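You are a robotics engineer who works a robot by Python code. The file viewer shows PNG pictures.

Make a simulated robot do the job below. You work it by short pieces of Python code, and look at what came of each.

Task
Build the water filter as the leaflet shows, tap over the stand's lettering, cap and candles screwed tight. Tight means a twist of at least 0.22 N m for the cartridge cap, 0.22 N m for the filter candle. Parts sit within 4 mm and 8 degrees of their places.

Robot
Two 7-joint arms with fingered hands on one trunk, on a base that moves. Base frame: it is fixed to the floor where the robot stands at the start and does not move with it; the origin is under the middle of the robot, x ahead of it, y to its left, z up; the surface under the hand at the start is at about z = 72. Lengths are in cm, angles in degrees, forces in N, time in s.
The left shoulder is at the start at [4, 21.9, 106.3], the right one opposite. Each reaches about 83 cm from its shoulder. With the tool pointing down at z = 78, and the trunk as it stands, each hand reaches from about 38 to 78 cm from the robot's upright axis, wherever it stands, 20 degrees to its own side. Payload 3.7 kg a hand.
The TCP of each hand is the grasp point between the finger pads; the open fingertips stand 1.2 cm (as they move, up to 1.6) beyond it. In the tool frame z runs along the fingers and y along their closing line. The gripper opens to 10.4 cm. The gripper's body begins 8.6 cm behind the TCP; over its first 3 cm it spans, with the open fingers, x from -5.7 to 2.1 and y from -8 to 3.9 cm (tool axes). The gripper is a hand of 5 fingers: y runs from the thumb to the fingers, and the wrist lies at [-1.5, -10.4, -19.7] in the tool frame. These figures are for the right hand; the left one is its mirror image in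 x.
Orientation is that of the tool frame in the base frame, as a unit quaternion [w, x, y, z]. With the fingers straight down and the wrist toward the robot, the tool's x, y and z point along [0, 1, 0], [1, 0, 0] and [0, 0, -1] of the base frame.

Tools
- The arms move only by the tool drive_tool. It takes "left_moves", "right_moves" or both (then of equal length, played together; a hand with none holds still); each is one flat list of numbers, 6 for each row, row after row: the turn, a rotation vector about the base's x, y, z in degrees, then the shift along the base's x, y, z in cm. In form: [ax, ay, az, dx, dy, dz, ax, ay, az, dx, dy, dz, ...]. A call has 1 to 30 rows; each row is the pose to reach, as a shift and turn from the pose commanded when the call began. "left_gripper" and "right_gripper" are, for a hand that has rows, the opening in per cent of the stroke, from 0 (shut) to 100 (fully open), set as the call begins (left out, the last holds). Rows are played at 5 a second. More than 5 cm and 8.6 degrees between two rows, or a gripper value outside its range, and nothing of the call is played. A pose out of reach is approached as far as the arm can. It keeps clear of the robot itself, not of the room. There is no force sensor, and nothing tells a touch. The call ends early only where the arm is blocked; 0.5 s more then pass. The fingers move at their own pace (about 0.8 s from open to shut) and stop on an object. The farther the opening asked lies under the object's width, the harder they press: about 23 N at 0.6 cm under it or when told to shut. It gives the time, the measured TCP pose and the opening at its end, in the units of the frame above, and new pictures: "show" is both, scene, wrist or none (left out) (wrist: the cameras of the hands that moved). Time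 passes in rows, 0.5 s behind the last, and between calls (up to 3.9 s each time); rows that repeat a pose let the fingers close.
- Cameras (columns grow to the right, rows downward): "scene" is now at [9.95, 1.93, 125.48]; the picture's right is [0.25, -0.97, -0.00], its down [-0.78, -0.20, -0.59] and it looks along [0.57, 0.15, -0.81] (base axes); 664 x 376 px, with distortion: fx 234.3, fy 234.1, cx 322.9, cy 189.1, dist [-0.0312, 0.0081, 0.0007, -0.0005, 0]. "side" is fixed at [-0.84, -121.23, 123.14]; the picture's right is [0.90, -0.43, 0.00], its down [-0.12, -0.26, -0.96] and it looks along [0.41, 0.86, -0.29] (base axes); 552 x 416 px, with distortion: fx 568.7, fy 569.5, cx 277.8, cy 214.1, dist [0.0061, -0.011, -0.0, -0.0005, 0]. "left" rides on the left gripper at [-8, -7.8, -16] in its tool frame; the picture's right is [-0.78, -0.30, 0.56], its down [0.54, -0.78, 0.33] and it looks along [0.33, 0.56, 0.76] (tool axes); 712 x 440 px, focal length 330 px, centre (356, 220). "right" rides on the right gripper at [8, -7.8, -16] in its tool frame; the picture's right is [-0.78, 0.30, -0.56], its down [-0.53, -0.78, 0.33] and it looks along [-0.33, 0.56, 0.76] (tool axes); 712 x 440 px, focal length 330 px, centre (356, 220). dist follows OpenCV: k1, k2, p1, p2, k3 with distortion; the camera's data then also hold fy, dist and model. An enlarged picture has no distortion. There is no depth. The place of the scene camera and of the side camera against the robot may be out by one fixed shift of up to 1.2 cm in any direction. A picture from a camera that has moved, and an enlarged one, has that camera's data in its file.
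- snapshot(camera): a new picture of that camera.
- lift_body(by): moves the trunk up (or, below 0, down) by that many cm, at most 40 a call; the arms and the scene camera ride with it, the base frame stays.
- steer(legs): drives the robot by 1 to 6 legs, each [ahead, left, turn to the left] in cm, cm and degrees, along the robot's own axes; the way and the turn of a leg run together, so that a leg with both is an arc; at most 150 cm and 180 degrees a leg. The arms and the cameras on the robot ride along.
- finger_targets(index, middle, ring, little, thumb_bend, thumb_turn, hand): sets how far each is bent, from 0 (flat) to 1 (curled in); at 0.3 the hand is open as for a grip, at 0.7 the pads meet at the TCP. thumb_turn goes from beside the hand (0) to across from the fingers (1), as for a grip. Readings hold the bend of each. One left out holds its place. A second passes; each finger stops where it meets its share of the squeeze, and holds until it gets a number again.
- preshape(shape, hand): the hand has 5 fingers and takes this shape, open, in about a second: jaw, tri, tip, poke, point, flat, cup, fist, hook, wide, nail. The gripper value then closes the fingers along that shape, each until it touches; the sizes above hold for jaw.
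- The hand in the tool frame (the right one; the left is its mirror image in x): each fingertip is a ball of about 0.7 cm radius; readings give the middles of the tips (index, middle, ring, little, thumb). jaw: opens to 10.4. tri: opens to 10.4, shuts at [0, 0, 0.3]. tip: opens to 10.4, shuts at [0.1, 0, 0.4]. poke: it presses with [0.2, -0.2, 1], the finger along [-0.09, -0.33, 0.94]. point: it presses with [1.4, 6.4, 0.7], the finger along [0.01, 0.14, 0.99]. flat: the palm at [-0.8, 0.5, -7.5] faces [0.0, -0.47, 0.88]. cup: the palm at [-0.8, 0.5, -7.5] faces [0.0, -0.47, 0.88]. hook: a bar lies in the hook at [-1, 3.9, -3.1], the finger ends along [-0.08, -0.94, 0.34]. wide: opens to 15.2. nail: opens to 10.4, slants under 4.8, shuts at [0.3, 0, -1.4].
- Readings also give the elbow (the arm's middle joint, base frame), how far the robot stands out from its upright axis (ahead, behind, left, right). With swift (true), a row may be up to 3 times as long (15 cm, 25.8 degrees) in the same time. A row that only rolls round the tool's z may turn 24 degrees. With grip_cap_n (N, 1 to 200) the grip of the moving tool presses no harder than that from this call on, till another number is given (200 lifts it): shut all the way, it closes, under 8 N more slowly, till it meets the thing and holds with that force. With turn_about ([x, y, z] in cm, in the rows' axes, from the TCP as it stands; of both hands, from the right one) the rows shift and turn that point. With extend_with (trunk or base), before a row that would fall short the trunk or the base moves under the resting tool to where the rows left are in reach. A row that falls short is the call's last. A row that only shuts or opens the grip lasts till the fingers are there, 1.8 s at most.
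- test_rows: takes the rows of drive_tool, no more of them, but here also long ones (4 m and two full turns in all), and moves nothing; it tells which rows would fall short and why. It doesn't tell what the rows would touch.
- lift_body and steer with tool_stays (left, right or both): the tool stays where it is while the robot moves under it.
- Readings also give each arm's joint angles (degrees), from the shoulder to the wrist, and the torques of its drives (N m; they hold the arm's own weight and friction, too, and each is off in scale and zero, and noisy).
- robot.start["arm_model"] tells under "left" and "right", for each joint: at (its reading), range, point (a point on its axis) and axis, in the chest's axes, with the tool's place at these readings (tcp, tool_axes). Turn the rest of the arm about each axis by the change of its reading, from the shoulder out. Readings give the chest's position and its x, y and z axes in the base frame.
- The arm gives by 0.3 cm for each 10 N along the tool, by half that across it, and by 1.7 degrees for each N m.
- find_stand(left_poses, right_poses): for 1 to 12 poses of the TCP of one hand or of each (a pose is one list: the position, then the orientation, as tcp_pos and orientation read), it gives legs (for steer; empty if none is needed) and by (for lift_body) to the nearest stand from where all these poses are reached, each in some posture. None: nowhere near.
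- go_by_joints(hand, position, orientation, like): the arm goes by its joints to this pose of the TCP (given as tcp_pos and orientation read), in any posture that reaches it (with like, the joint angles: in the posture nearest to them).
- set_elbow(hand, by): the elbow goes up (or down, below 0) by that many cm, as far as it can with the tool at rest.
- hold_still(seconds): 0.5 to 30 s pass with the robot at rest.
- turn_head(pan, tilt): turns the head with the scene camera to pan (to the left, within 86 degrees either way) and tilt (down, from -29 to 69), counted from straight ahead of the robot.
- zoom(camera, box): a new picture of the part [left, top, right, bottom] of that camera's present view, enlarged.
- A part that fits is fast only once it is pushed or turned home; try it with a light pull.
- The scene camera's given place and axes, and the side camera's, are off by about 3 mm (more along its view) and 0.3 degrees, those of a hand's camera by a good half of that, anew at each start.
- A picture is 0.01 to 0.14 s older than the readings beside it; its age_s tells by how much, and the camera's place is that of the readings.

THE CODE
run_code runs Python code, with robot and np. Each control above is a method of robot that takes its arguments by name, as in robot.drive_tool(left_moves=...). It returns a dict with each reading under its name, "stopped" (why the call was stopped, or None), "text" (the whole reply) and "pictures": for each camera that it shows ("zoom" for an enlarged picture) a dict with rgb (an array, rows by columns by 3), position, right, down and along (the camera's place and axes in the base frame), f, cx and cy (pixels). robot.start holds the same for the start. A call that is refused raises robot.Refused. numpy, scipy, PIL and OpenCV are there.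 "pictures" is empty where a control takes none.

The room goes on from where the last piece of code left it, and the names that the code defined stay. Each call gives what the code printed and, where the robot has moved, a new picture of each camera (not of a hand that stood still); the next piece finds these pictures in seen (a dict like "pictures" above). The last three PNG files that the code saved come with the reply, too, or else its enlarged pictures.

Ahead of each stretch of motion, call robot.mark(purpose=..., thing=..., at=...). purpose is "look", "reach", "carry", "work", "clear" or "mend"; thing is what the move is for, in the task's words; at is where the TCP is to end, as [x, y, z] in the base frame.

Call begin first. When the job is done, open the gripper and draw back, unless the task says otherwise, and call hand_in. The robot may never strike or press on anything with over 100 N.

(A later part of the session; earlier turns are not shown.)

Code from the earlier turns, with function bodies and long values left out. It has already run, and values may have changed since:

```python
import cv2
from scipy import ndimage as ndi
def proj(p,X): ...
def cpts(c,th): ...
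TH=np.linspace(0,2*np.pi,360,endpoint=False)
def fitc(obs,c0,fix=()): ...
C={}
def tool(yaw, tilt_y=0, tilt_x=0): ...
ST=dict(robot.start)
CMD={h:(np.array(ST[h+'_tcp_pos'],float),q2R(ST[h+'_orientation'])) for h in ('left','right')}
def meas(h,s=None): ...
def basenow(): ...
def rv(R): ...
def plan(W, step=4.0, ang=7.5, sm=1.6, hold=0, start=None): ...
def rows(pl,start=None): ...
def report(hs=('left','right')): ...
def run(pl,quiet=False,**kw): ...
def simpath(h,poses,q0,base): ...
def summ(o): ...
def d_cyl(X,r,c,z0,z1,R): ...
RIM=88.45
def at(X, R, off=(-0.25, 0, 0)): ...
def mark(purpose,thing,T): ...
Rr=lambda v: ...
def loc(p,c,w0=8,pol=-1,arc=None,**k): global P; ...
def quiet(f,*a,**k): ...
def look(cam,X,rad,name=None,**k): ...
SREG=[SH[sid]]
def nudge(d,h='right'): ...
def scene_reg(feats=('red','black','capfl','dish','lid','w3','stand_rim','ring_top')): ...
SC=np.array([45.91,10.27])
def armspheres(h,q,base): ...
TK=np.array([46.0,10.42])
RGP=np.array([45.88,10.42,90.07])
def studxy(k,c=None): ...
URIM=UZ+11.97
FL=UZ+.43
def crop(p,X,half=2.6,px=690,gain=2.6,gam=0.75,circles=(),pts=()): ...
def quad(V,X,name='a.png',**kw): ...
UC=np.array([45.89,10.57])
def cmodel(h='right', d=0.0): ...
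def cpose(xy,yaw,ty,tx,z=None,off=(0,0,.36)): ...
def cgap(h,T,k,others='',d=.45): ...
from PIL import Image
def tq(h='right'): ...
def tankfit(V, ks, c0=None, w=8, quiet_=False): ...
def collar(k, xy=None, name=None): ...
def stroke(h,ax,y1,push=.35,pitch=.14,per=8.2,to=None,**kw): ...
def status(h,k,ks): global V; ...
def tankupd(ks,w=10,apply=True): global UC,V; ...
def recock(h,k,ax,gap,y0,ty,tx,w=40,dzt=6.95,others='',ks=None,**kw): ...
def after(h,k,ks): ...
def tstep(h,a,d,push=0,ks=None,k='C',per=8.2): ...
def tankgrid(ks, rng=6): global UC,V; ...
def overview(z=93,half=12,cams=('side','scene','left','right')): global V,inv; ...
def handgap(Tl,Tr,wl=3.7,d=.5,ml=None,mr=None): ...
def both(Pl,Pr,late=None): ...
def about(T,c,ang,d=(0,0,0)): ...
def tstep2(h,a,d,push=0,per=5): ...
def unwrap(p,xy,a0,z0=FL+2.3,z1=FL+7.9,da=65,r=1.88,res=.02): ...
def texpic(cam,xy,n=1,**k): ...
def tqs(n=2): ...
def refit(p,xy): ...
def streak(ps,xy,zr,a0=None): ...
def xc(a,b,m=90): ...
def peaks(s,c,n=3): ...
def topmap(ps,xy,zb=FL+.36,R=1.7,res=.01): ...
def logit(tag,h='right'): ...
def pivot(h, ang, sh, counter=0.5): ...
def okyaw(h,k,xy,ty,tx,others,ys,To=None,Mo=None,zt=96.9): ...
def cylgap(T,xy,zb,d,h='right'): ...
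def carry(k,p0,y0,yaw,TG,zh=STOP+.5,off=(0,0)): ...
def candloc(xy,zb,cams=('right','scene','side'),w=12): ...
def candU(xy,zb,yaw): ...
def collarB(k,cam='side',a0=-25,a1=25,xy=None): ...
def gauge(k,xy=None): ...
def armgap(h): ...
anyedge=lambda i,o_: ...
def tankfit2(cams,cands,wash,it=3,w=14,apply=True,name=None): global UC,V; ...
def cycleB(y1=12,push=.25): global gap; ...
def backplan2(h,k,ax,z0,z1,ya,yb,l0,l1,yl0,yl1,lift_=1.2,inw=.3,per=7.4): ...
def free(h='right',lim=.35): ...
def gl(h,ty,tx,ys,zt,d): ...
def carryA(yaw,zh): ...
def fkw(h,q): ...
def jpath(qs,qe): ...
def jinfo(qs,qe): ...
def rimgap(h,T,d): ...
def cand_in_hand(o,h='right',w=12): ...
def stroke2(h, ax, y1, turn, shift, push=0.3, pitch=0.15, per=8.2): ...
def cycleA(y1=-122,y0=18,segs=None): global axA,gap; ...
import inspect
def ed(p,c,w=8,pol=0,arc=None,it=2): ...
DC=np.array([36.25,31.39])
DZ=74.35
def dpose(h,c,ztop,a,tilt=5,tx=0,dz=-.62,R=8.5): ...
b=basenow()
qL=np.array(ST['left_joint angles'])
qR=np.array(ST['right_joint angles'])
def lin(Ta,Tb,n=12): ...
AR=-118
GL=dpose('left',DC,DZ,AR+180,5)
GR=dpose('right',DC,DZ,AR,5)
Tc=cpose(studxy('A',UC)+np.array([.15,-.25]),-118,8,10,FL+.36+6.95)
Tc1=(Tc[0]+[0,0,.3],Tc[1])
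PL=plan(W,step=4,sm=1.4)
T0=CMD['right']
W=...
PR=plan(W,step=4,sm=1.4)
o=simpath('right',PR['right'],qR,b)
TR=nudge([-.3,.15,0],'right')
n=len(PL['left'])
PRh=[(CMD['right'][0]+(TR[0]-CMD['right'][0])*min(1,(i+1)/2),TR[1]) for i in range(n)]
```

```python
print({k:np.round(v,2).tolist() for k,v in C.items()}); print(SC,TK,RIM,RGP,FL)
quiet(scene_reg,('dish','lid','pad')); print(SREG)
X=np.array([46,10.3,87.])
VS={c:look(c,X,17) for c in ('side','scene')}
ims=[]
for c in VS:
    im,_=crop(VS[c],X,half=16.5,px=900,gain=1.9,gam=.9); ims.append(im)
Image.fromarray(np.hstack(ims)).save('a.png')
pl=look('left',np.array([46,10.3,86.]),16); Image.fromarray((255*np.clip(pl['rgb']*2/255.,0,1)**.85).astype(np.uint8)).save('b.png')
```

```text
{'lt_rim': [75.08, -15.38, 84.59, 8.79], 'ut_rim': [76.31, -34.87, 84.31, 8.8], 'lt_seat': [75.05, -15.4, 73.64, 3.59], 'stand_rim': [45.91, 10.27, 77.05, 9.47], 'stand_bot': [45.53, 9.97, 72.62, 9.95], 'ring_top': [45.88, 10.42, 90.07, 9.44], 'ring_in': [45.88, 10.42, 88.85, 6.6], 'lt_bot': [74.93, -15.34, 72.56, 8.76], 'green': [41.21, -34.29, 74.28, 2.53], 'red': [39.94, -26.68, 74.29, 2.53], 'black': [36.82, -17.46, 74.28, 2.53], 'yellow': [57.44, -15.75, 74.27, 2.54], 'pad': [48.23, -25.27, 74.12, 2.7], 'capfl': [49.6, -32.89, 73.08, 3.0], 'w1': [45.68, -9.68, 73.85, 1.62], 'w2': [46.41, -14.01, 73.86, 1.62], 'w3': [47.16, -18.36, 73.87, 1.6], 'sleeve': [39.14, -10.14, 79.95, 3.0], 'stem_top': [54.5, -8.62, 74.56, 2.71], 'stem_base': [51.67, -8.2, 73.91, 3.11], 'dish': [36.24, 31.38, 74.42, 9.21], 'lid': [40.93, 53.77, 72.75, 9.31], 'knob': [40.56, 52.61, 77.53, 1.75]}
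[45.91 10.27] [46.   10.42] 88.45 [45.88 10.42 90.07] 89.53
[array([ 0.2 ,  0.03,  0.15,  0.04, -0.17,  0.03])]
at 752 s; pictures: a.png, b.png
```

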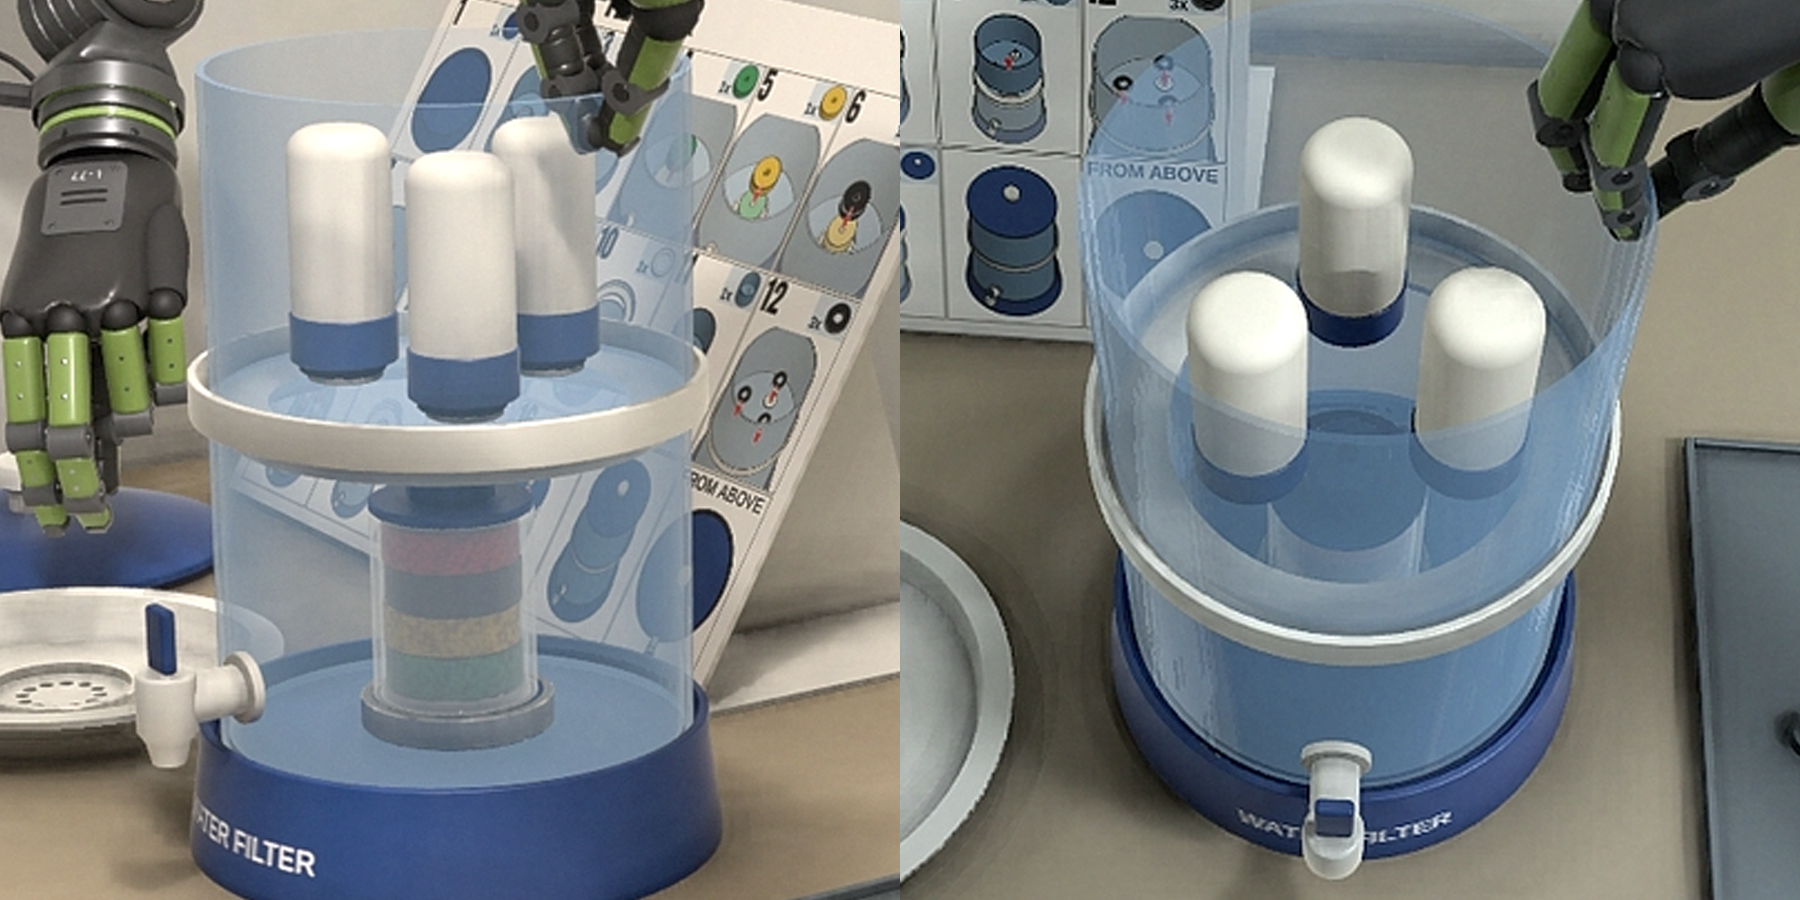

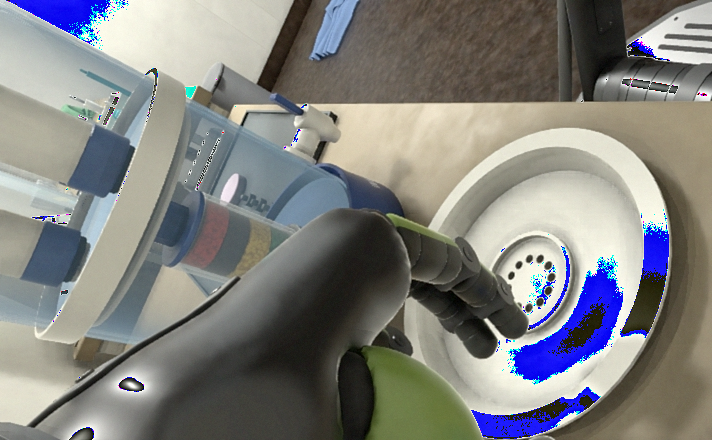

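```python
def strips(cams=('side','scene'),c=None,z0=72.5,z1=103,name='a.png',gain=1.9,s0=8.2,s1=10.2):
    c=np.array(SC[:2] if c is None else c); ims=[]; out={}
    for cam in cams:
        ps_=[look(cam,np.r_[c,z],11.5) for z in np.linspace(z0+5,z1-5,3)]; zc=np.linspace(z0+5,z1-5,3)
        o=ps_[0]['position']; d=c-o[:2]; D=np.linalg.norm(d); a0=np.arctan2(d[1],d[0])
        for sg in (1,-1):
            s=np.linspace(s0,s1,401); s=s[::-1] if sg>0 else s; z=np.linspace(z1,z0,int((z1-z0)*40)+1)
            a=a0+sg*np.arcsin(s/D); L=np.sqrt(D*D-s*s); XY=o[:2]+np.c_[np.cos(a),np.sin(a)]*L[:,None]
            im=np.zeros((len(z),len(s),3))
            for i,zz in enumerate(z):
                p=ps_[np.argmin(abs(zc-zz))]; q=proj(p,np.c_[XY,np.full(len(s),zz)])-.5
                im[i]=cv2.remap(p['rgb'].astype(np.float32),q[None,:,0].astype(np.float32),q[None,:,1].astype(np.float32),cv2.INTER_CUBIC)[0]
            out[cam,sg]=(s,z,im); v=(255*np.clip(im*gain/255,0,1)**.85).astype(np.uint8).copy()
            for t in np.arange(np.ceil(s0*5)/5,s1,.2):
                j=int(np.argmin(abs(s-t))); 
                for k in range(0,len(z),80): cv2.line(v,(j,k),(j,k+8),(255,0,0) if abs(t-round(t))<.01 else (255,255,0),1)
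            for zz in range(int(z0)+1,int(z1),2): cv2.putText(v,str(zz),(2,int((z1-zz)*40)+4),0,.4,(0,255,0),1)
            ims+= [v,np.zeros((len(z),6,3),np.uint8)]
    Image.fromarray(np.hstack(ims)).save(name); return out
def sedge(S,cam,za,zb,sa,sb):
    r=[]
    for sg in (1,-1):
        s,z,im=S[cam,sg]; pr=ndi.gaussian_filter1d(im[(z>=za)&(z<=zb)],4,axis=1); g=np.linalg.norm(np.gradient(pr,axis=1),axis=2); g=np.median(g,0)*((s>=sa)&(s<=sb)); r.append(s[np.argmax(g)])
    return 'L %.2f R %.2f -> R %.2f left by %+.2f'%(r[0],r[1],(r[0]+r[1])/2,(r[0]-r[1])/2)
S=strips()
for cam in ('side','scene'):
    print(cam)
    for nm,za,zb,sa,sb in (('upper',93,99,8.4,9.3),('ring',88.9,89.9,9.1,9.9),('lower',80,86,8.4,9.3),('stand',76.3,77,9.2,10.)): print('  ',nm,sedge(S,cam,za,zb,sa,sb))
```

```text
side
   upper L 8.54 R 9.05 -> R 8.79 left by -0.26
   ring L 9.32 R 9.58 -> R 9.45 left by -0.13
   lower L 8.65 R 8.93 -> R 8.79 left by -0.14
   stand L 9.41 R 9.46 -> R 9.43 left by -0.02
scene
   upper L 8.60 R 8.82 -> R 8.71 left by -0.11
   ring L 9.42 R 9.35 -> R 9.39 left by +0.04
   lower L 8.80 R 8.65 -> R 8.72 left by +0.08
   stand L 9.48 R 9.42 -> R 9.45 left by +0.03
at 752 s; pictures: a.png
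```

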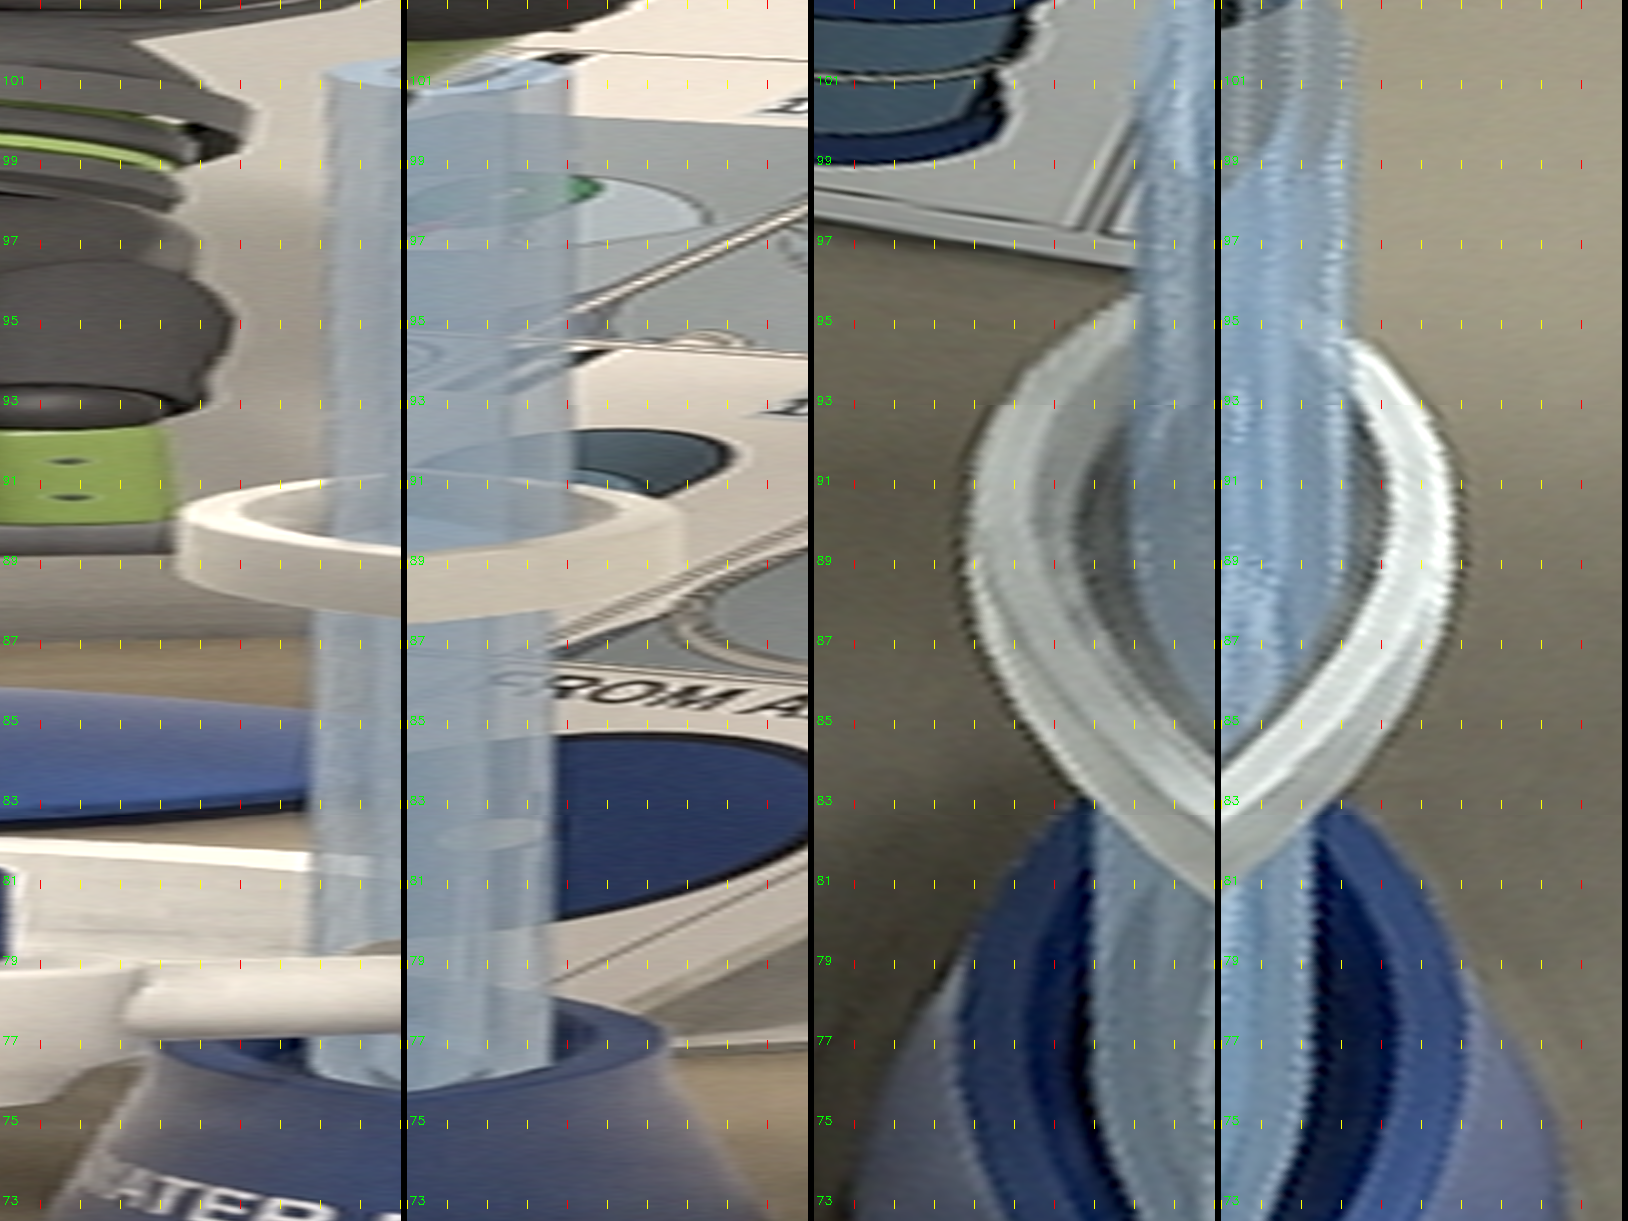

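```python
T=nudge([-.22,.1,0],'right'); mark('work','upper tank',T)
run({'right':[T]})
def offs(S,parts=(('upper',91.5,99,8.4,9.3),('ring',88.9,89.9,9.1,9.9),('lower',77,81.5,8.4,9.2),('stand',76.3,77,9.2,10.))):
    A=[]; o={}
    for cam in ('side','scene'):
        pos=robot.snapshot(camera=cam)['pictures'][cam]['position']; d=SC[:2]-np.array(pos[:2]); d/=np.linalg.norm(d); A.append([-d[1],d[0]])
        for nm,za,zb,sa,sb in parts:
            t=sedge(S,cam,za,zb,sa,sb); o.setdefault(nm,[]).append((float(t.split()[-1]),float(t.split()[6])))
    res={}
    for nm in o:
        v=np.array(o[nm]); res[nm]=np.linalg.solve(A,v[:,0]-np.array(o['stand'])[:,0]); print('  %-6s left by %s R %s -> off the stand %s'%(nm,v[:,0],v[:,1],res[nm].round(2)))
    return res
quiet(scene_reg,('dish','lid','pad'))
S=strips(); OF=offs(S)
tankfit2(('side','scene'),{'A':0,'B':0,'C':0},'',w=9)
```

```text
t 752.1 stopped None base [  1.83   1.08  -0.3  123.52]
  right tcp [ 48.96   2.16 100.15] err [ 0.05 -0.02  0.08] rot err [ 0.01 -0.02 -0.24] w 0.02 q [74, 25, -75, 81, 113, -67, -67] elb [34, -33, 116]
  upper  left by [-0.17  0.  ] R [8.77 8.72] -> off the stand [ 0.11 -0.01]
  ring   left by [-0.1   0.08] R [9.45 9.4 ] -> off the stand [0.07 0.06]
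  lower  left by [-0.11  0.11] R [8.79 8.73] -> off the stand [0.09 0.1 ]
  stand  left by [-0.06  0.03] R [9.47 9.45] -> off the stand [-0.  0.]
  tank [46.14 10.3 ] B 15.0 step [-0.05  0.07 -0.46] inl 636/842 {'A': [43.08, 13.32], 'B': [50.29, 11.42], 'C': [45.02, 6.15]}
at 752 s; pictures: scene, side, a.png
```

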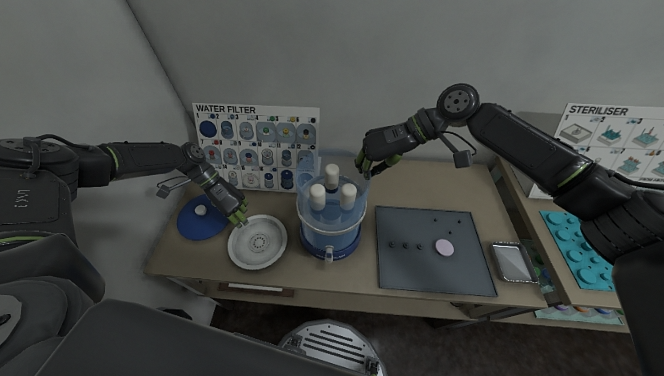

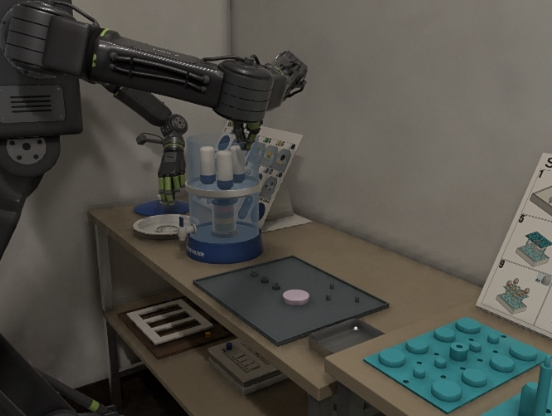

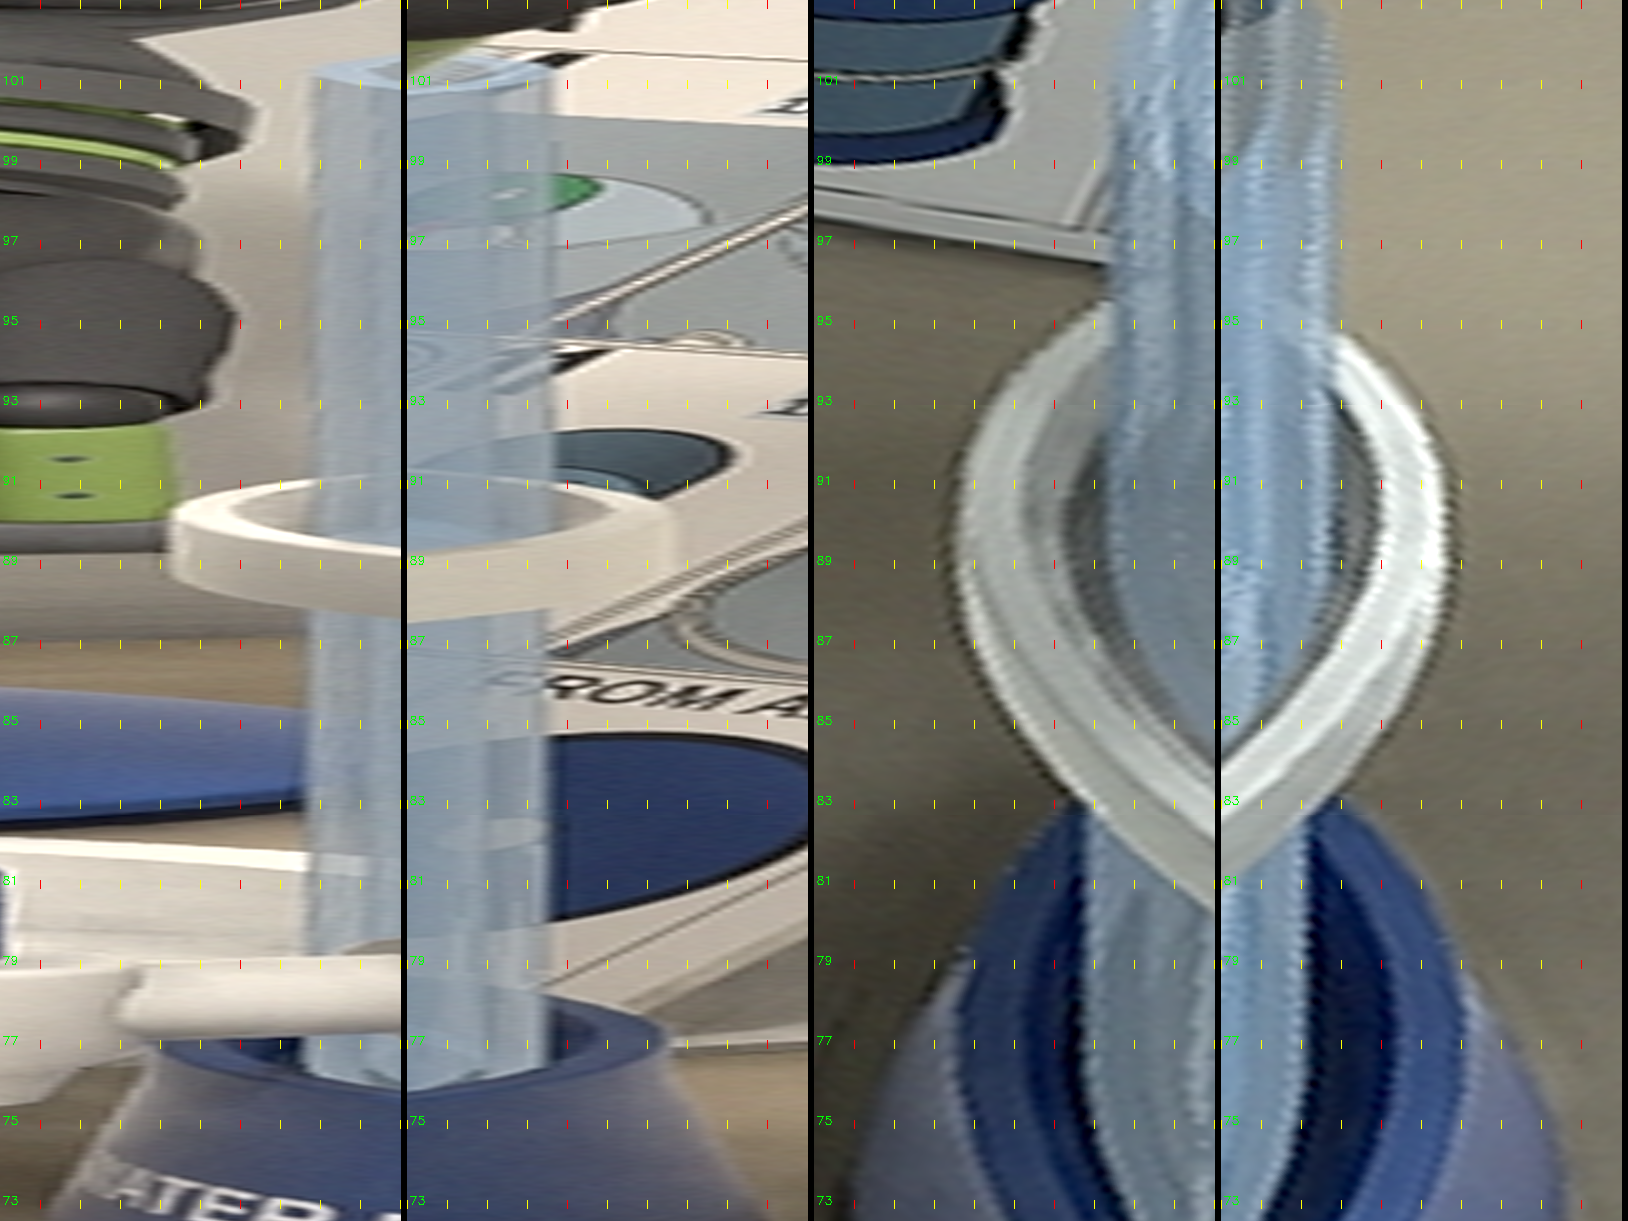

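```python
T0=CMD['right']
W={'right':[(T0[0]+[0,0,.15],T0[1],.09),(T0[0]+[0,0,5.5],T0[1],2.5),(np.array([37,8,106.5]),tool(85,-5,0)),(np.r_[GR[0][:2]+[-1.5,-.5],99],GR[1]),(GR[0]+[0,0,5],GR[1])]}
PR=plan(W,step=4,sm=1.4); print(len(PR['right']),[round(rimgap('right',T,.3),1) for T in PR['right']])
print([round(handgap(CMD['left'],T,ml=cmodel('left',.5),mr=cmodel('right',.4)),1) for T in PR['right'][-6:]])
t=robot.test_rows(**rows(PR))['text']; assert 'every row is in reach' in t,t
mark('reach','dish',PR['right'][-1])
r=run(PR,right_gripper=37); print(ST['right_fingertips'], armgap('right'))
X=np.r_[DC,DZ]
V={c:look(c,X,11) for c in ('side','scene','left','right')}
co=np.array([36.25,31.39,74.42,9.2])
for c in ('left','right'):
    e=quiet(loc,V[c],co,w0=14,pol=-1); print(c,len(e),fitc([(V[c],e)],co,fix=(3,)),fitc([(V[c],e)],co,fix=(2,3)))
inv=quad(V,X,half=12,gain=1.6,gam=.9,circles=[cpts(co,TH[::6])])
```

```text
19 [1.5, 1.5, 1.5, 2.5, 3.3, 3.5, 3.9, 4.1, 3.6, 2.7, 4.2, 5.7, 7.0, 7.2, 6.3, 5.9, 5.7, 5.5, 5.4]
[12.7, 10.3, 8.5, 7.1, 5.7, 5.5]
t 758.1 stopped None base [  1.74   1.31  -0.3  123.28]
  right tcp [32.25 23.68 79.07] err [ 0.15 -0.29  0.02] rot err [ 0.18 -0.01 -0.04] w 3.63 q [44, -7, -93, 84, 18, -60, 36] elb [27, -15, 101]
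[[0.99, 2.66, 0.5], [-0.86, 2.59, 0.38], [-2.57, -0.69, -5.59], [-3.55, -0.72, -6.25], [0.05, -2.68, 0.26]] 4.974542983431579
left 36 (array([36.61, 31.44, 74.47,  9.2 ]), 0.24) (array([36.59, 31.41, 74.42,  9.2 ]), 0.4)
right 37 (array([36.24, 31.65, 74.49,  9.2 ]), 0.35) (array([36.26, 31.69, 74.42,  9.2 ]), 0.51)
at 758 s; pictures: scene, right, side, a.png
```

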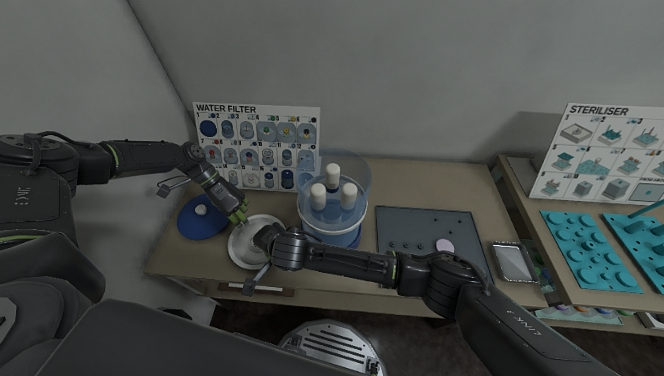

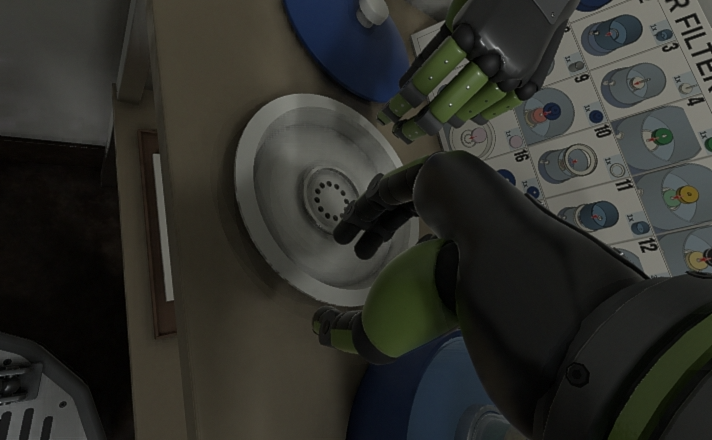

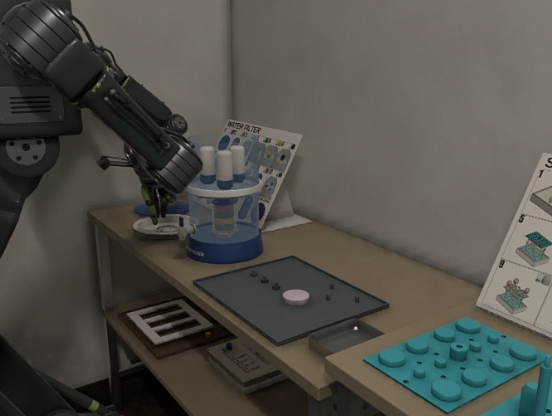

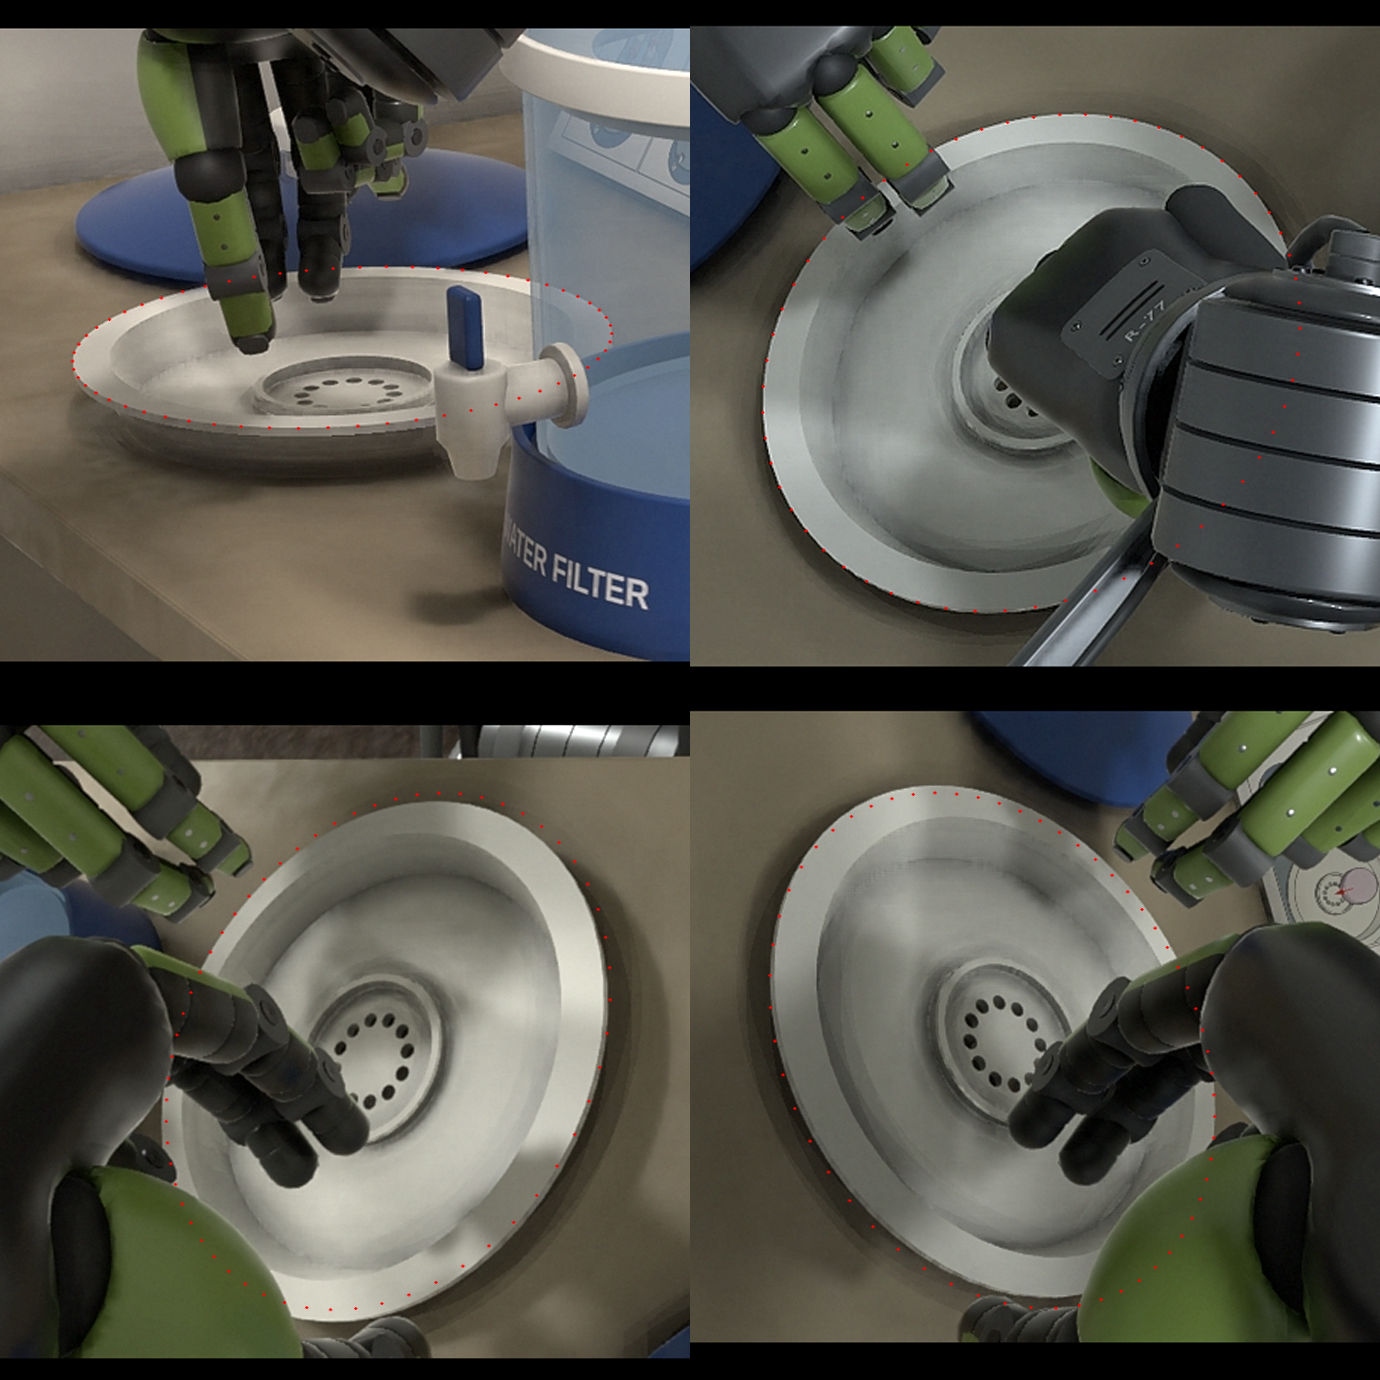

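```python
report()
ch={'left':np.array([36.52,31.43]),'right':np.array([36.24,31.6])}; ah={'left':AR+180,'right':AR}
G={}
for h in ch:
    T=dpose(h,ch[h],74.42,ah[h],5,dz=-.74,R=8.45); e=meas(h)[0]-CMD[h][0]; G[h]=(T[0]-e*np.array([.7,.7,.5]),T[1]); print(h,T[0],G[h][0])
P_=plan({h:[(G[h][0]+[0,0,1],G[h][1],2.5),(G[h][0],G[h][1],.8)] for h in G},sm=1.3)
mark('reach','dish',G['right'])
run(P_)
for h in G: print(h,[ (meas(h)[0]+meas(h)[1]@t).round(2).tolist() for t in np.array(ST[h+'_fingertips'])[[0,1,4]]])
V={c:look(c,X,11) for c in ('side','scene','left','right')}
for c in ('left','right'):
    e=quiet(loc,V[c],np.r_[ch[c],74.45,9.2],w0=10,pol=-1); print(c,len(e),fitc([(V[c],e)],co,fix=(3,)))
inv=quad(V,X,half=12,gain=1.6,gam=.9,circles=[cpts(co,TH[::6])])
```

```text
t 758.1 stopped None base [  1.74   1.31  -0.3  123.28]
  left tcp [39.91 39.16 78.96] err [-0.17  0.18 -0.09] rot err [-0.08 -0.06  0.32] w 4.23 q [75, 60, -118, 69, 139, -65, -134] elb [22, 50, 118]
  right tcp [32.25 23.68 79.07] err [ 0.15 -0.29  0.02] rot err [ 0.18 -0.01 -0.04] w 3.63 q [44, -7, -93, 84, 18, -60, 36] elb [27, -15, 101]
left [40.33 38.97 74.  ] [40.45 38.85 74.04]
right [32.12 24.22 74.  ] [32.01 24.42 73.98]
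t 759.6 stopped None base [  1.76   1.22  -0.3  123.27]
  left tcp [40.52 39.25 74.09] err [0.07 0.4  0.05] rot err [-0.08 -0.06  0.32] w 4.23 q [65, 54, -112, 58, 140, -65, -139] elb [23, 47, 114]
  right tcp [31.96 24.26 73.79] err [-0.05 -0.16 -0.19] rot err [ 0.18 -0.01 -0.04] w 3.63 q [37, -10, -92, 74, 14, -53, 33] elb [24, -14, 98]
left [[38.55, 37.1, 73.59], [40.09, 36.38, 73.84], [41.82, 41.85, 73.75]]
right [[32.38, 27.05, 73.21], [33.96, 26.13, 73.49], [30.68, 21.91, 73.52]]
left 19 (array([36.56, 31.47, 74.42,  9.2 ]), 0.32)
right 26 (array([36.29, 31.39, 74.5 ,  9.2 ]), 0.38)
at 760 s; pictures: scene, right, left, side, a.png
```

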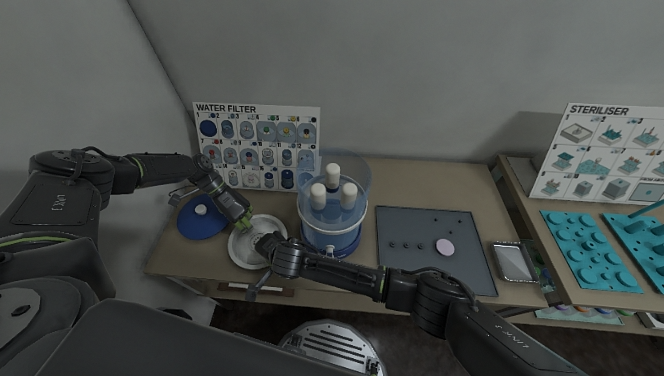

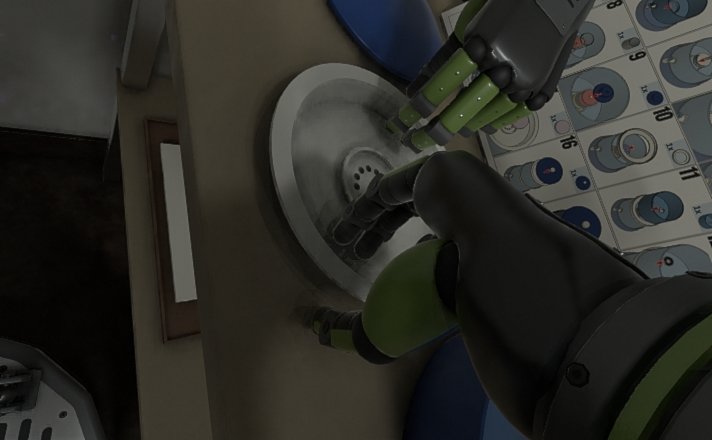

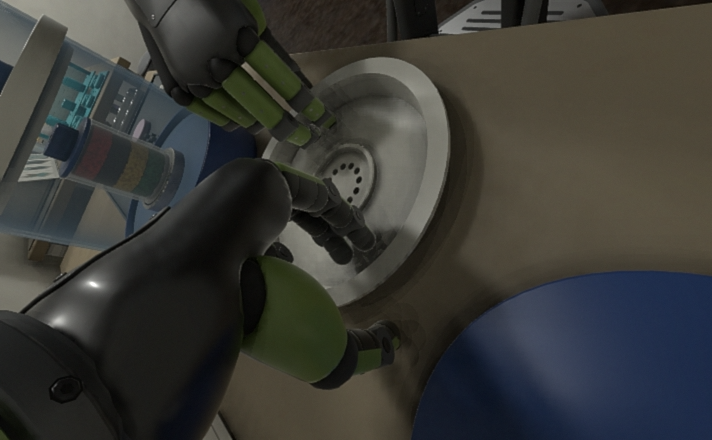

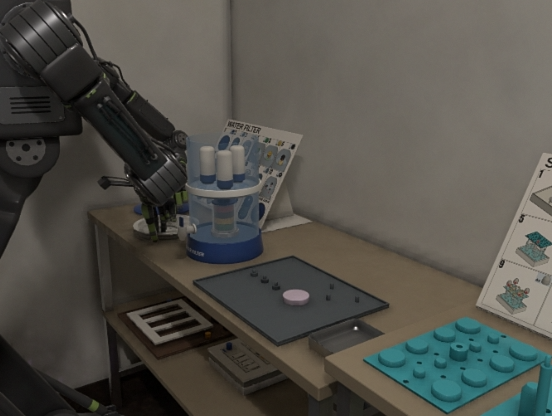

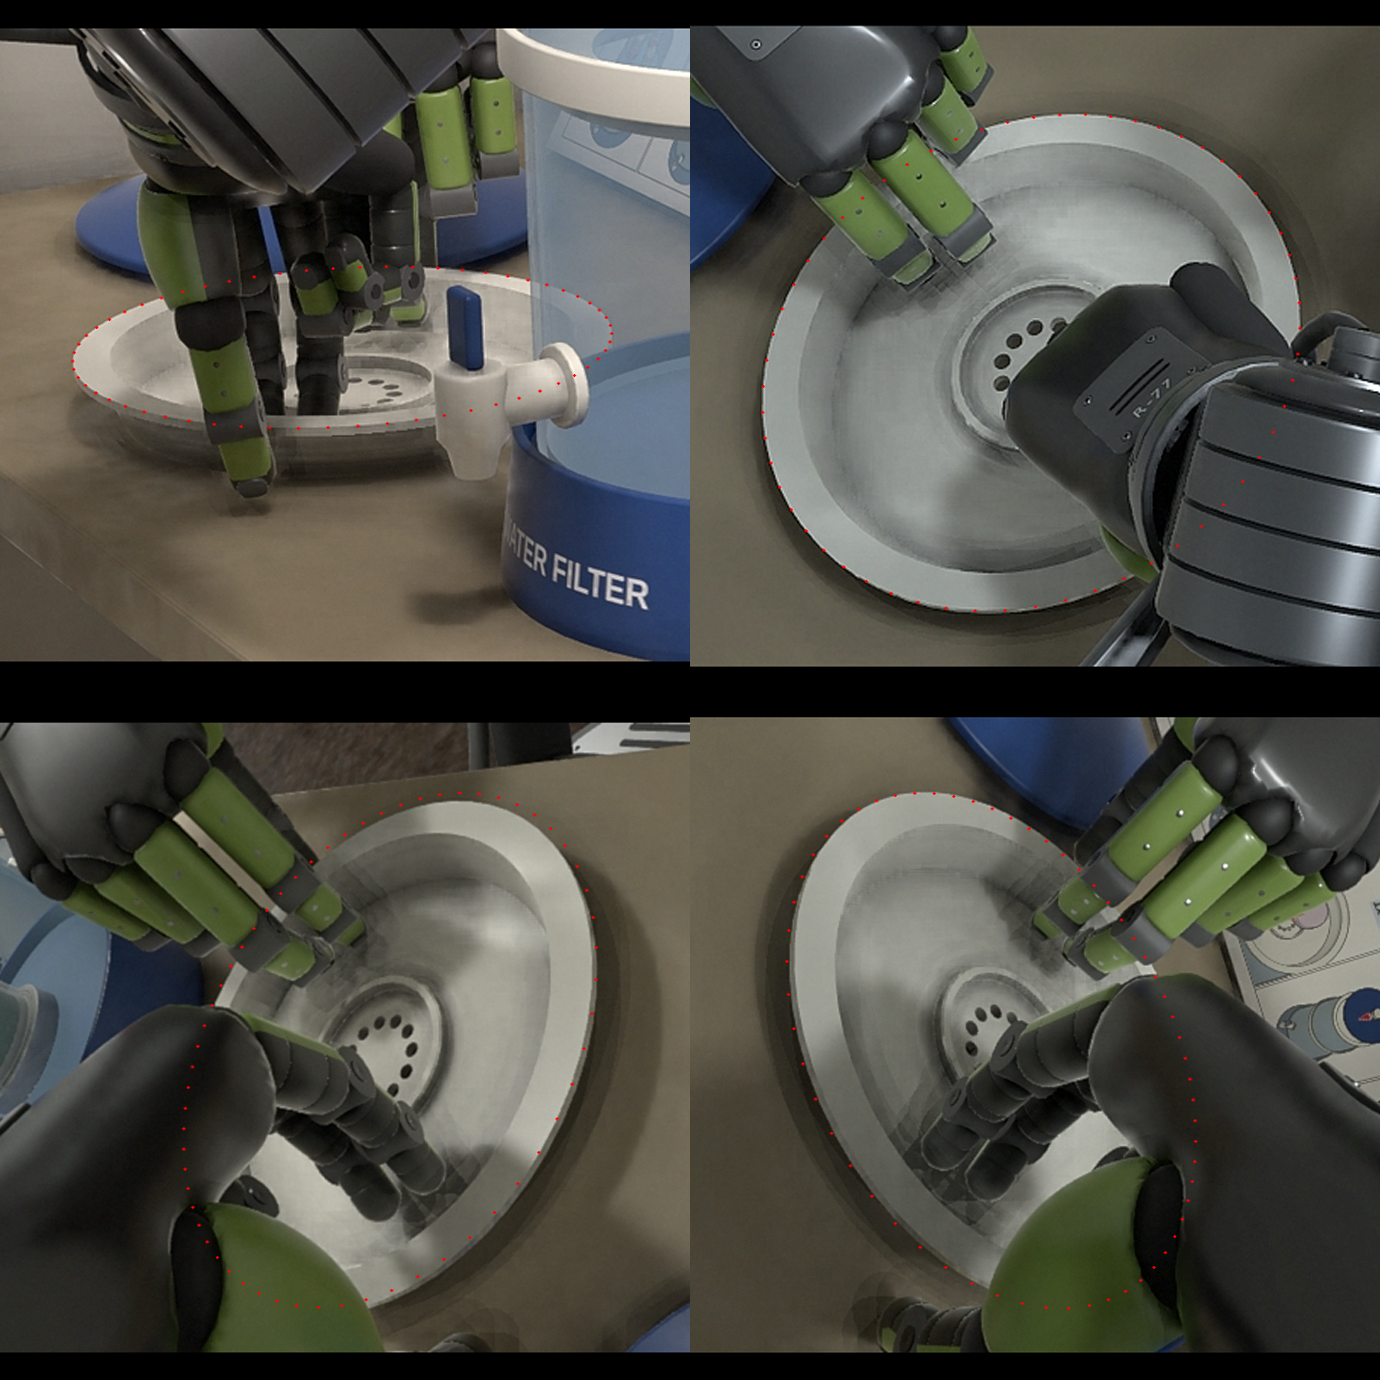

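```python
Tl=nudge([-.12,-.22,0],'left'); Tr=nudge([0,0,.3],'right')
mark('reach','dish',Tr)
run({'left':[Tl]*5,'right':[Tr]*5},left_gripper=0,right_gripper=0,grip_cap_n=12)
def tipsm(h): return np.array([meas(h)[0]+meas(h)[1]@t for t in np.array(ST[h+'_fingertips'])[[0,1,4]]])
V={c:look(c,X,11) for c in ('side','scene','left','right')}
for c in ('left','right'):
    e=quiet(loc,V[c],np.r_[ch[c],74.45,9.2],w0=10,pol=-1); f=fitc([(V[c],e)],co,fix=(3,)); print(c,len(e),f)
    t=tipsm(c); print('   tips R',np.linalg.norm(t[:,:2]-f[0][:2],axis=1).round(2),'z',(t[:,2]-f[0][2]).round(2),np.array(ST[c+'_fingertips'])[[0,1,4]].tolist())
inv=quad(V,X,half=12,gain=1.6,gam=.9,circles=[cpts(co,TH[::6])])
```

```text
t 761.0 stopped None base [  1.74   1.19  -0.3  123.28]
  left tcp [40.5  38.79 74.15] err [0.17 0.16 0.11] rot err [-0.08 -0.06  0.32] w 0.72 q [65, 55, -112, 59, 140, -65, -139] elb [24, 47, 114]
  right tcp [32.2  24.42 74.3 ] err [ 0.19 -0.    0.02] rot err [ 0.27 -0.15 -0.03] w 0.61 q [37, -10, -92, 74, 14, -53, 33] elb [24, -14, 99]
left 19 (array([36.48, 31.52, 74.28,  9.2 ]), 0.16)
   tips R [7.32 7.41 9.85] z [-0.73 -0.54 -0.45] [[-0.87, 1.01, 0.52], [0.76, 0.96, 0.48], [-0.03, -1.54, 0.31]]
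right 29 (array([36.23, 31.33, 74.43,  9.2 ]), 0.32)
   tips R [7.04 7.08 9.39] z [-0.61 -0.43 -0.51] [[0.94, 1.06, 0.41], [-0.9, 0.94, 0.39], [-0.01, -1.39, 0.38]]
at 761 s; pictures: scene, right, left, side, a.png
```

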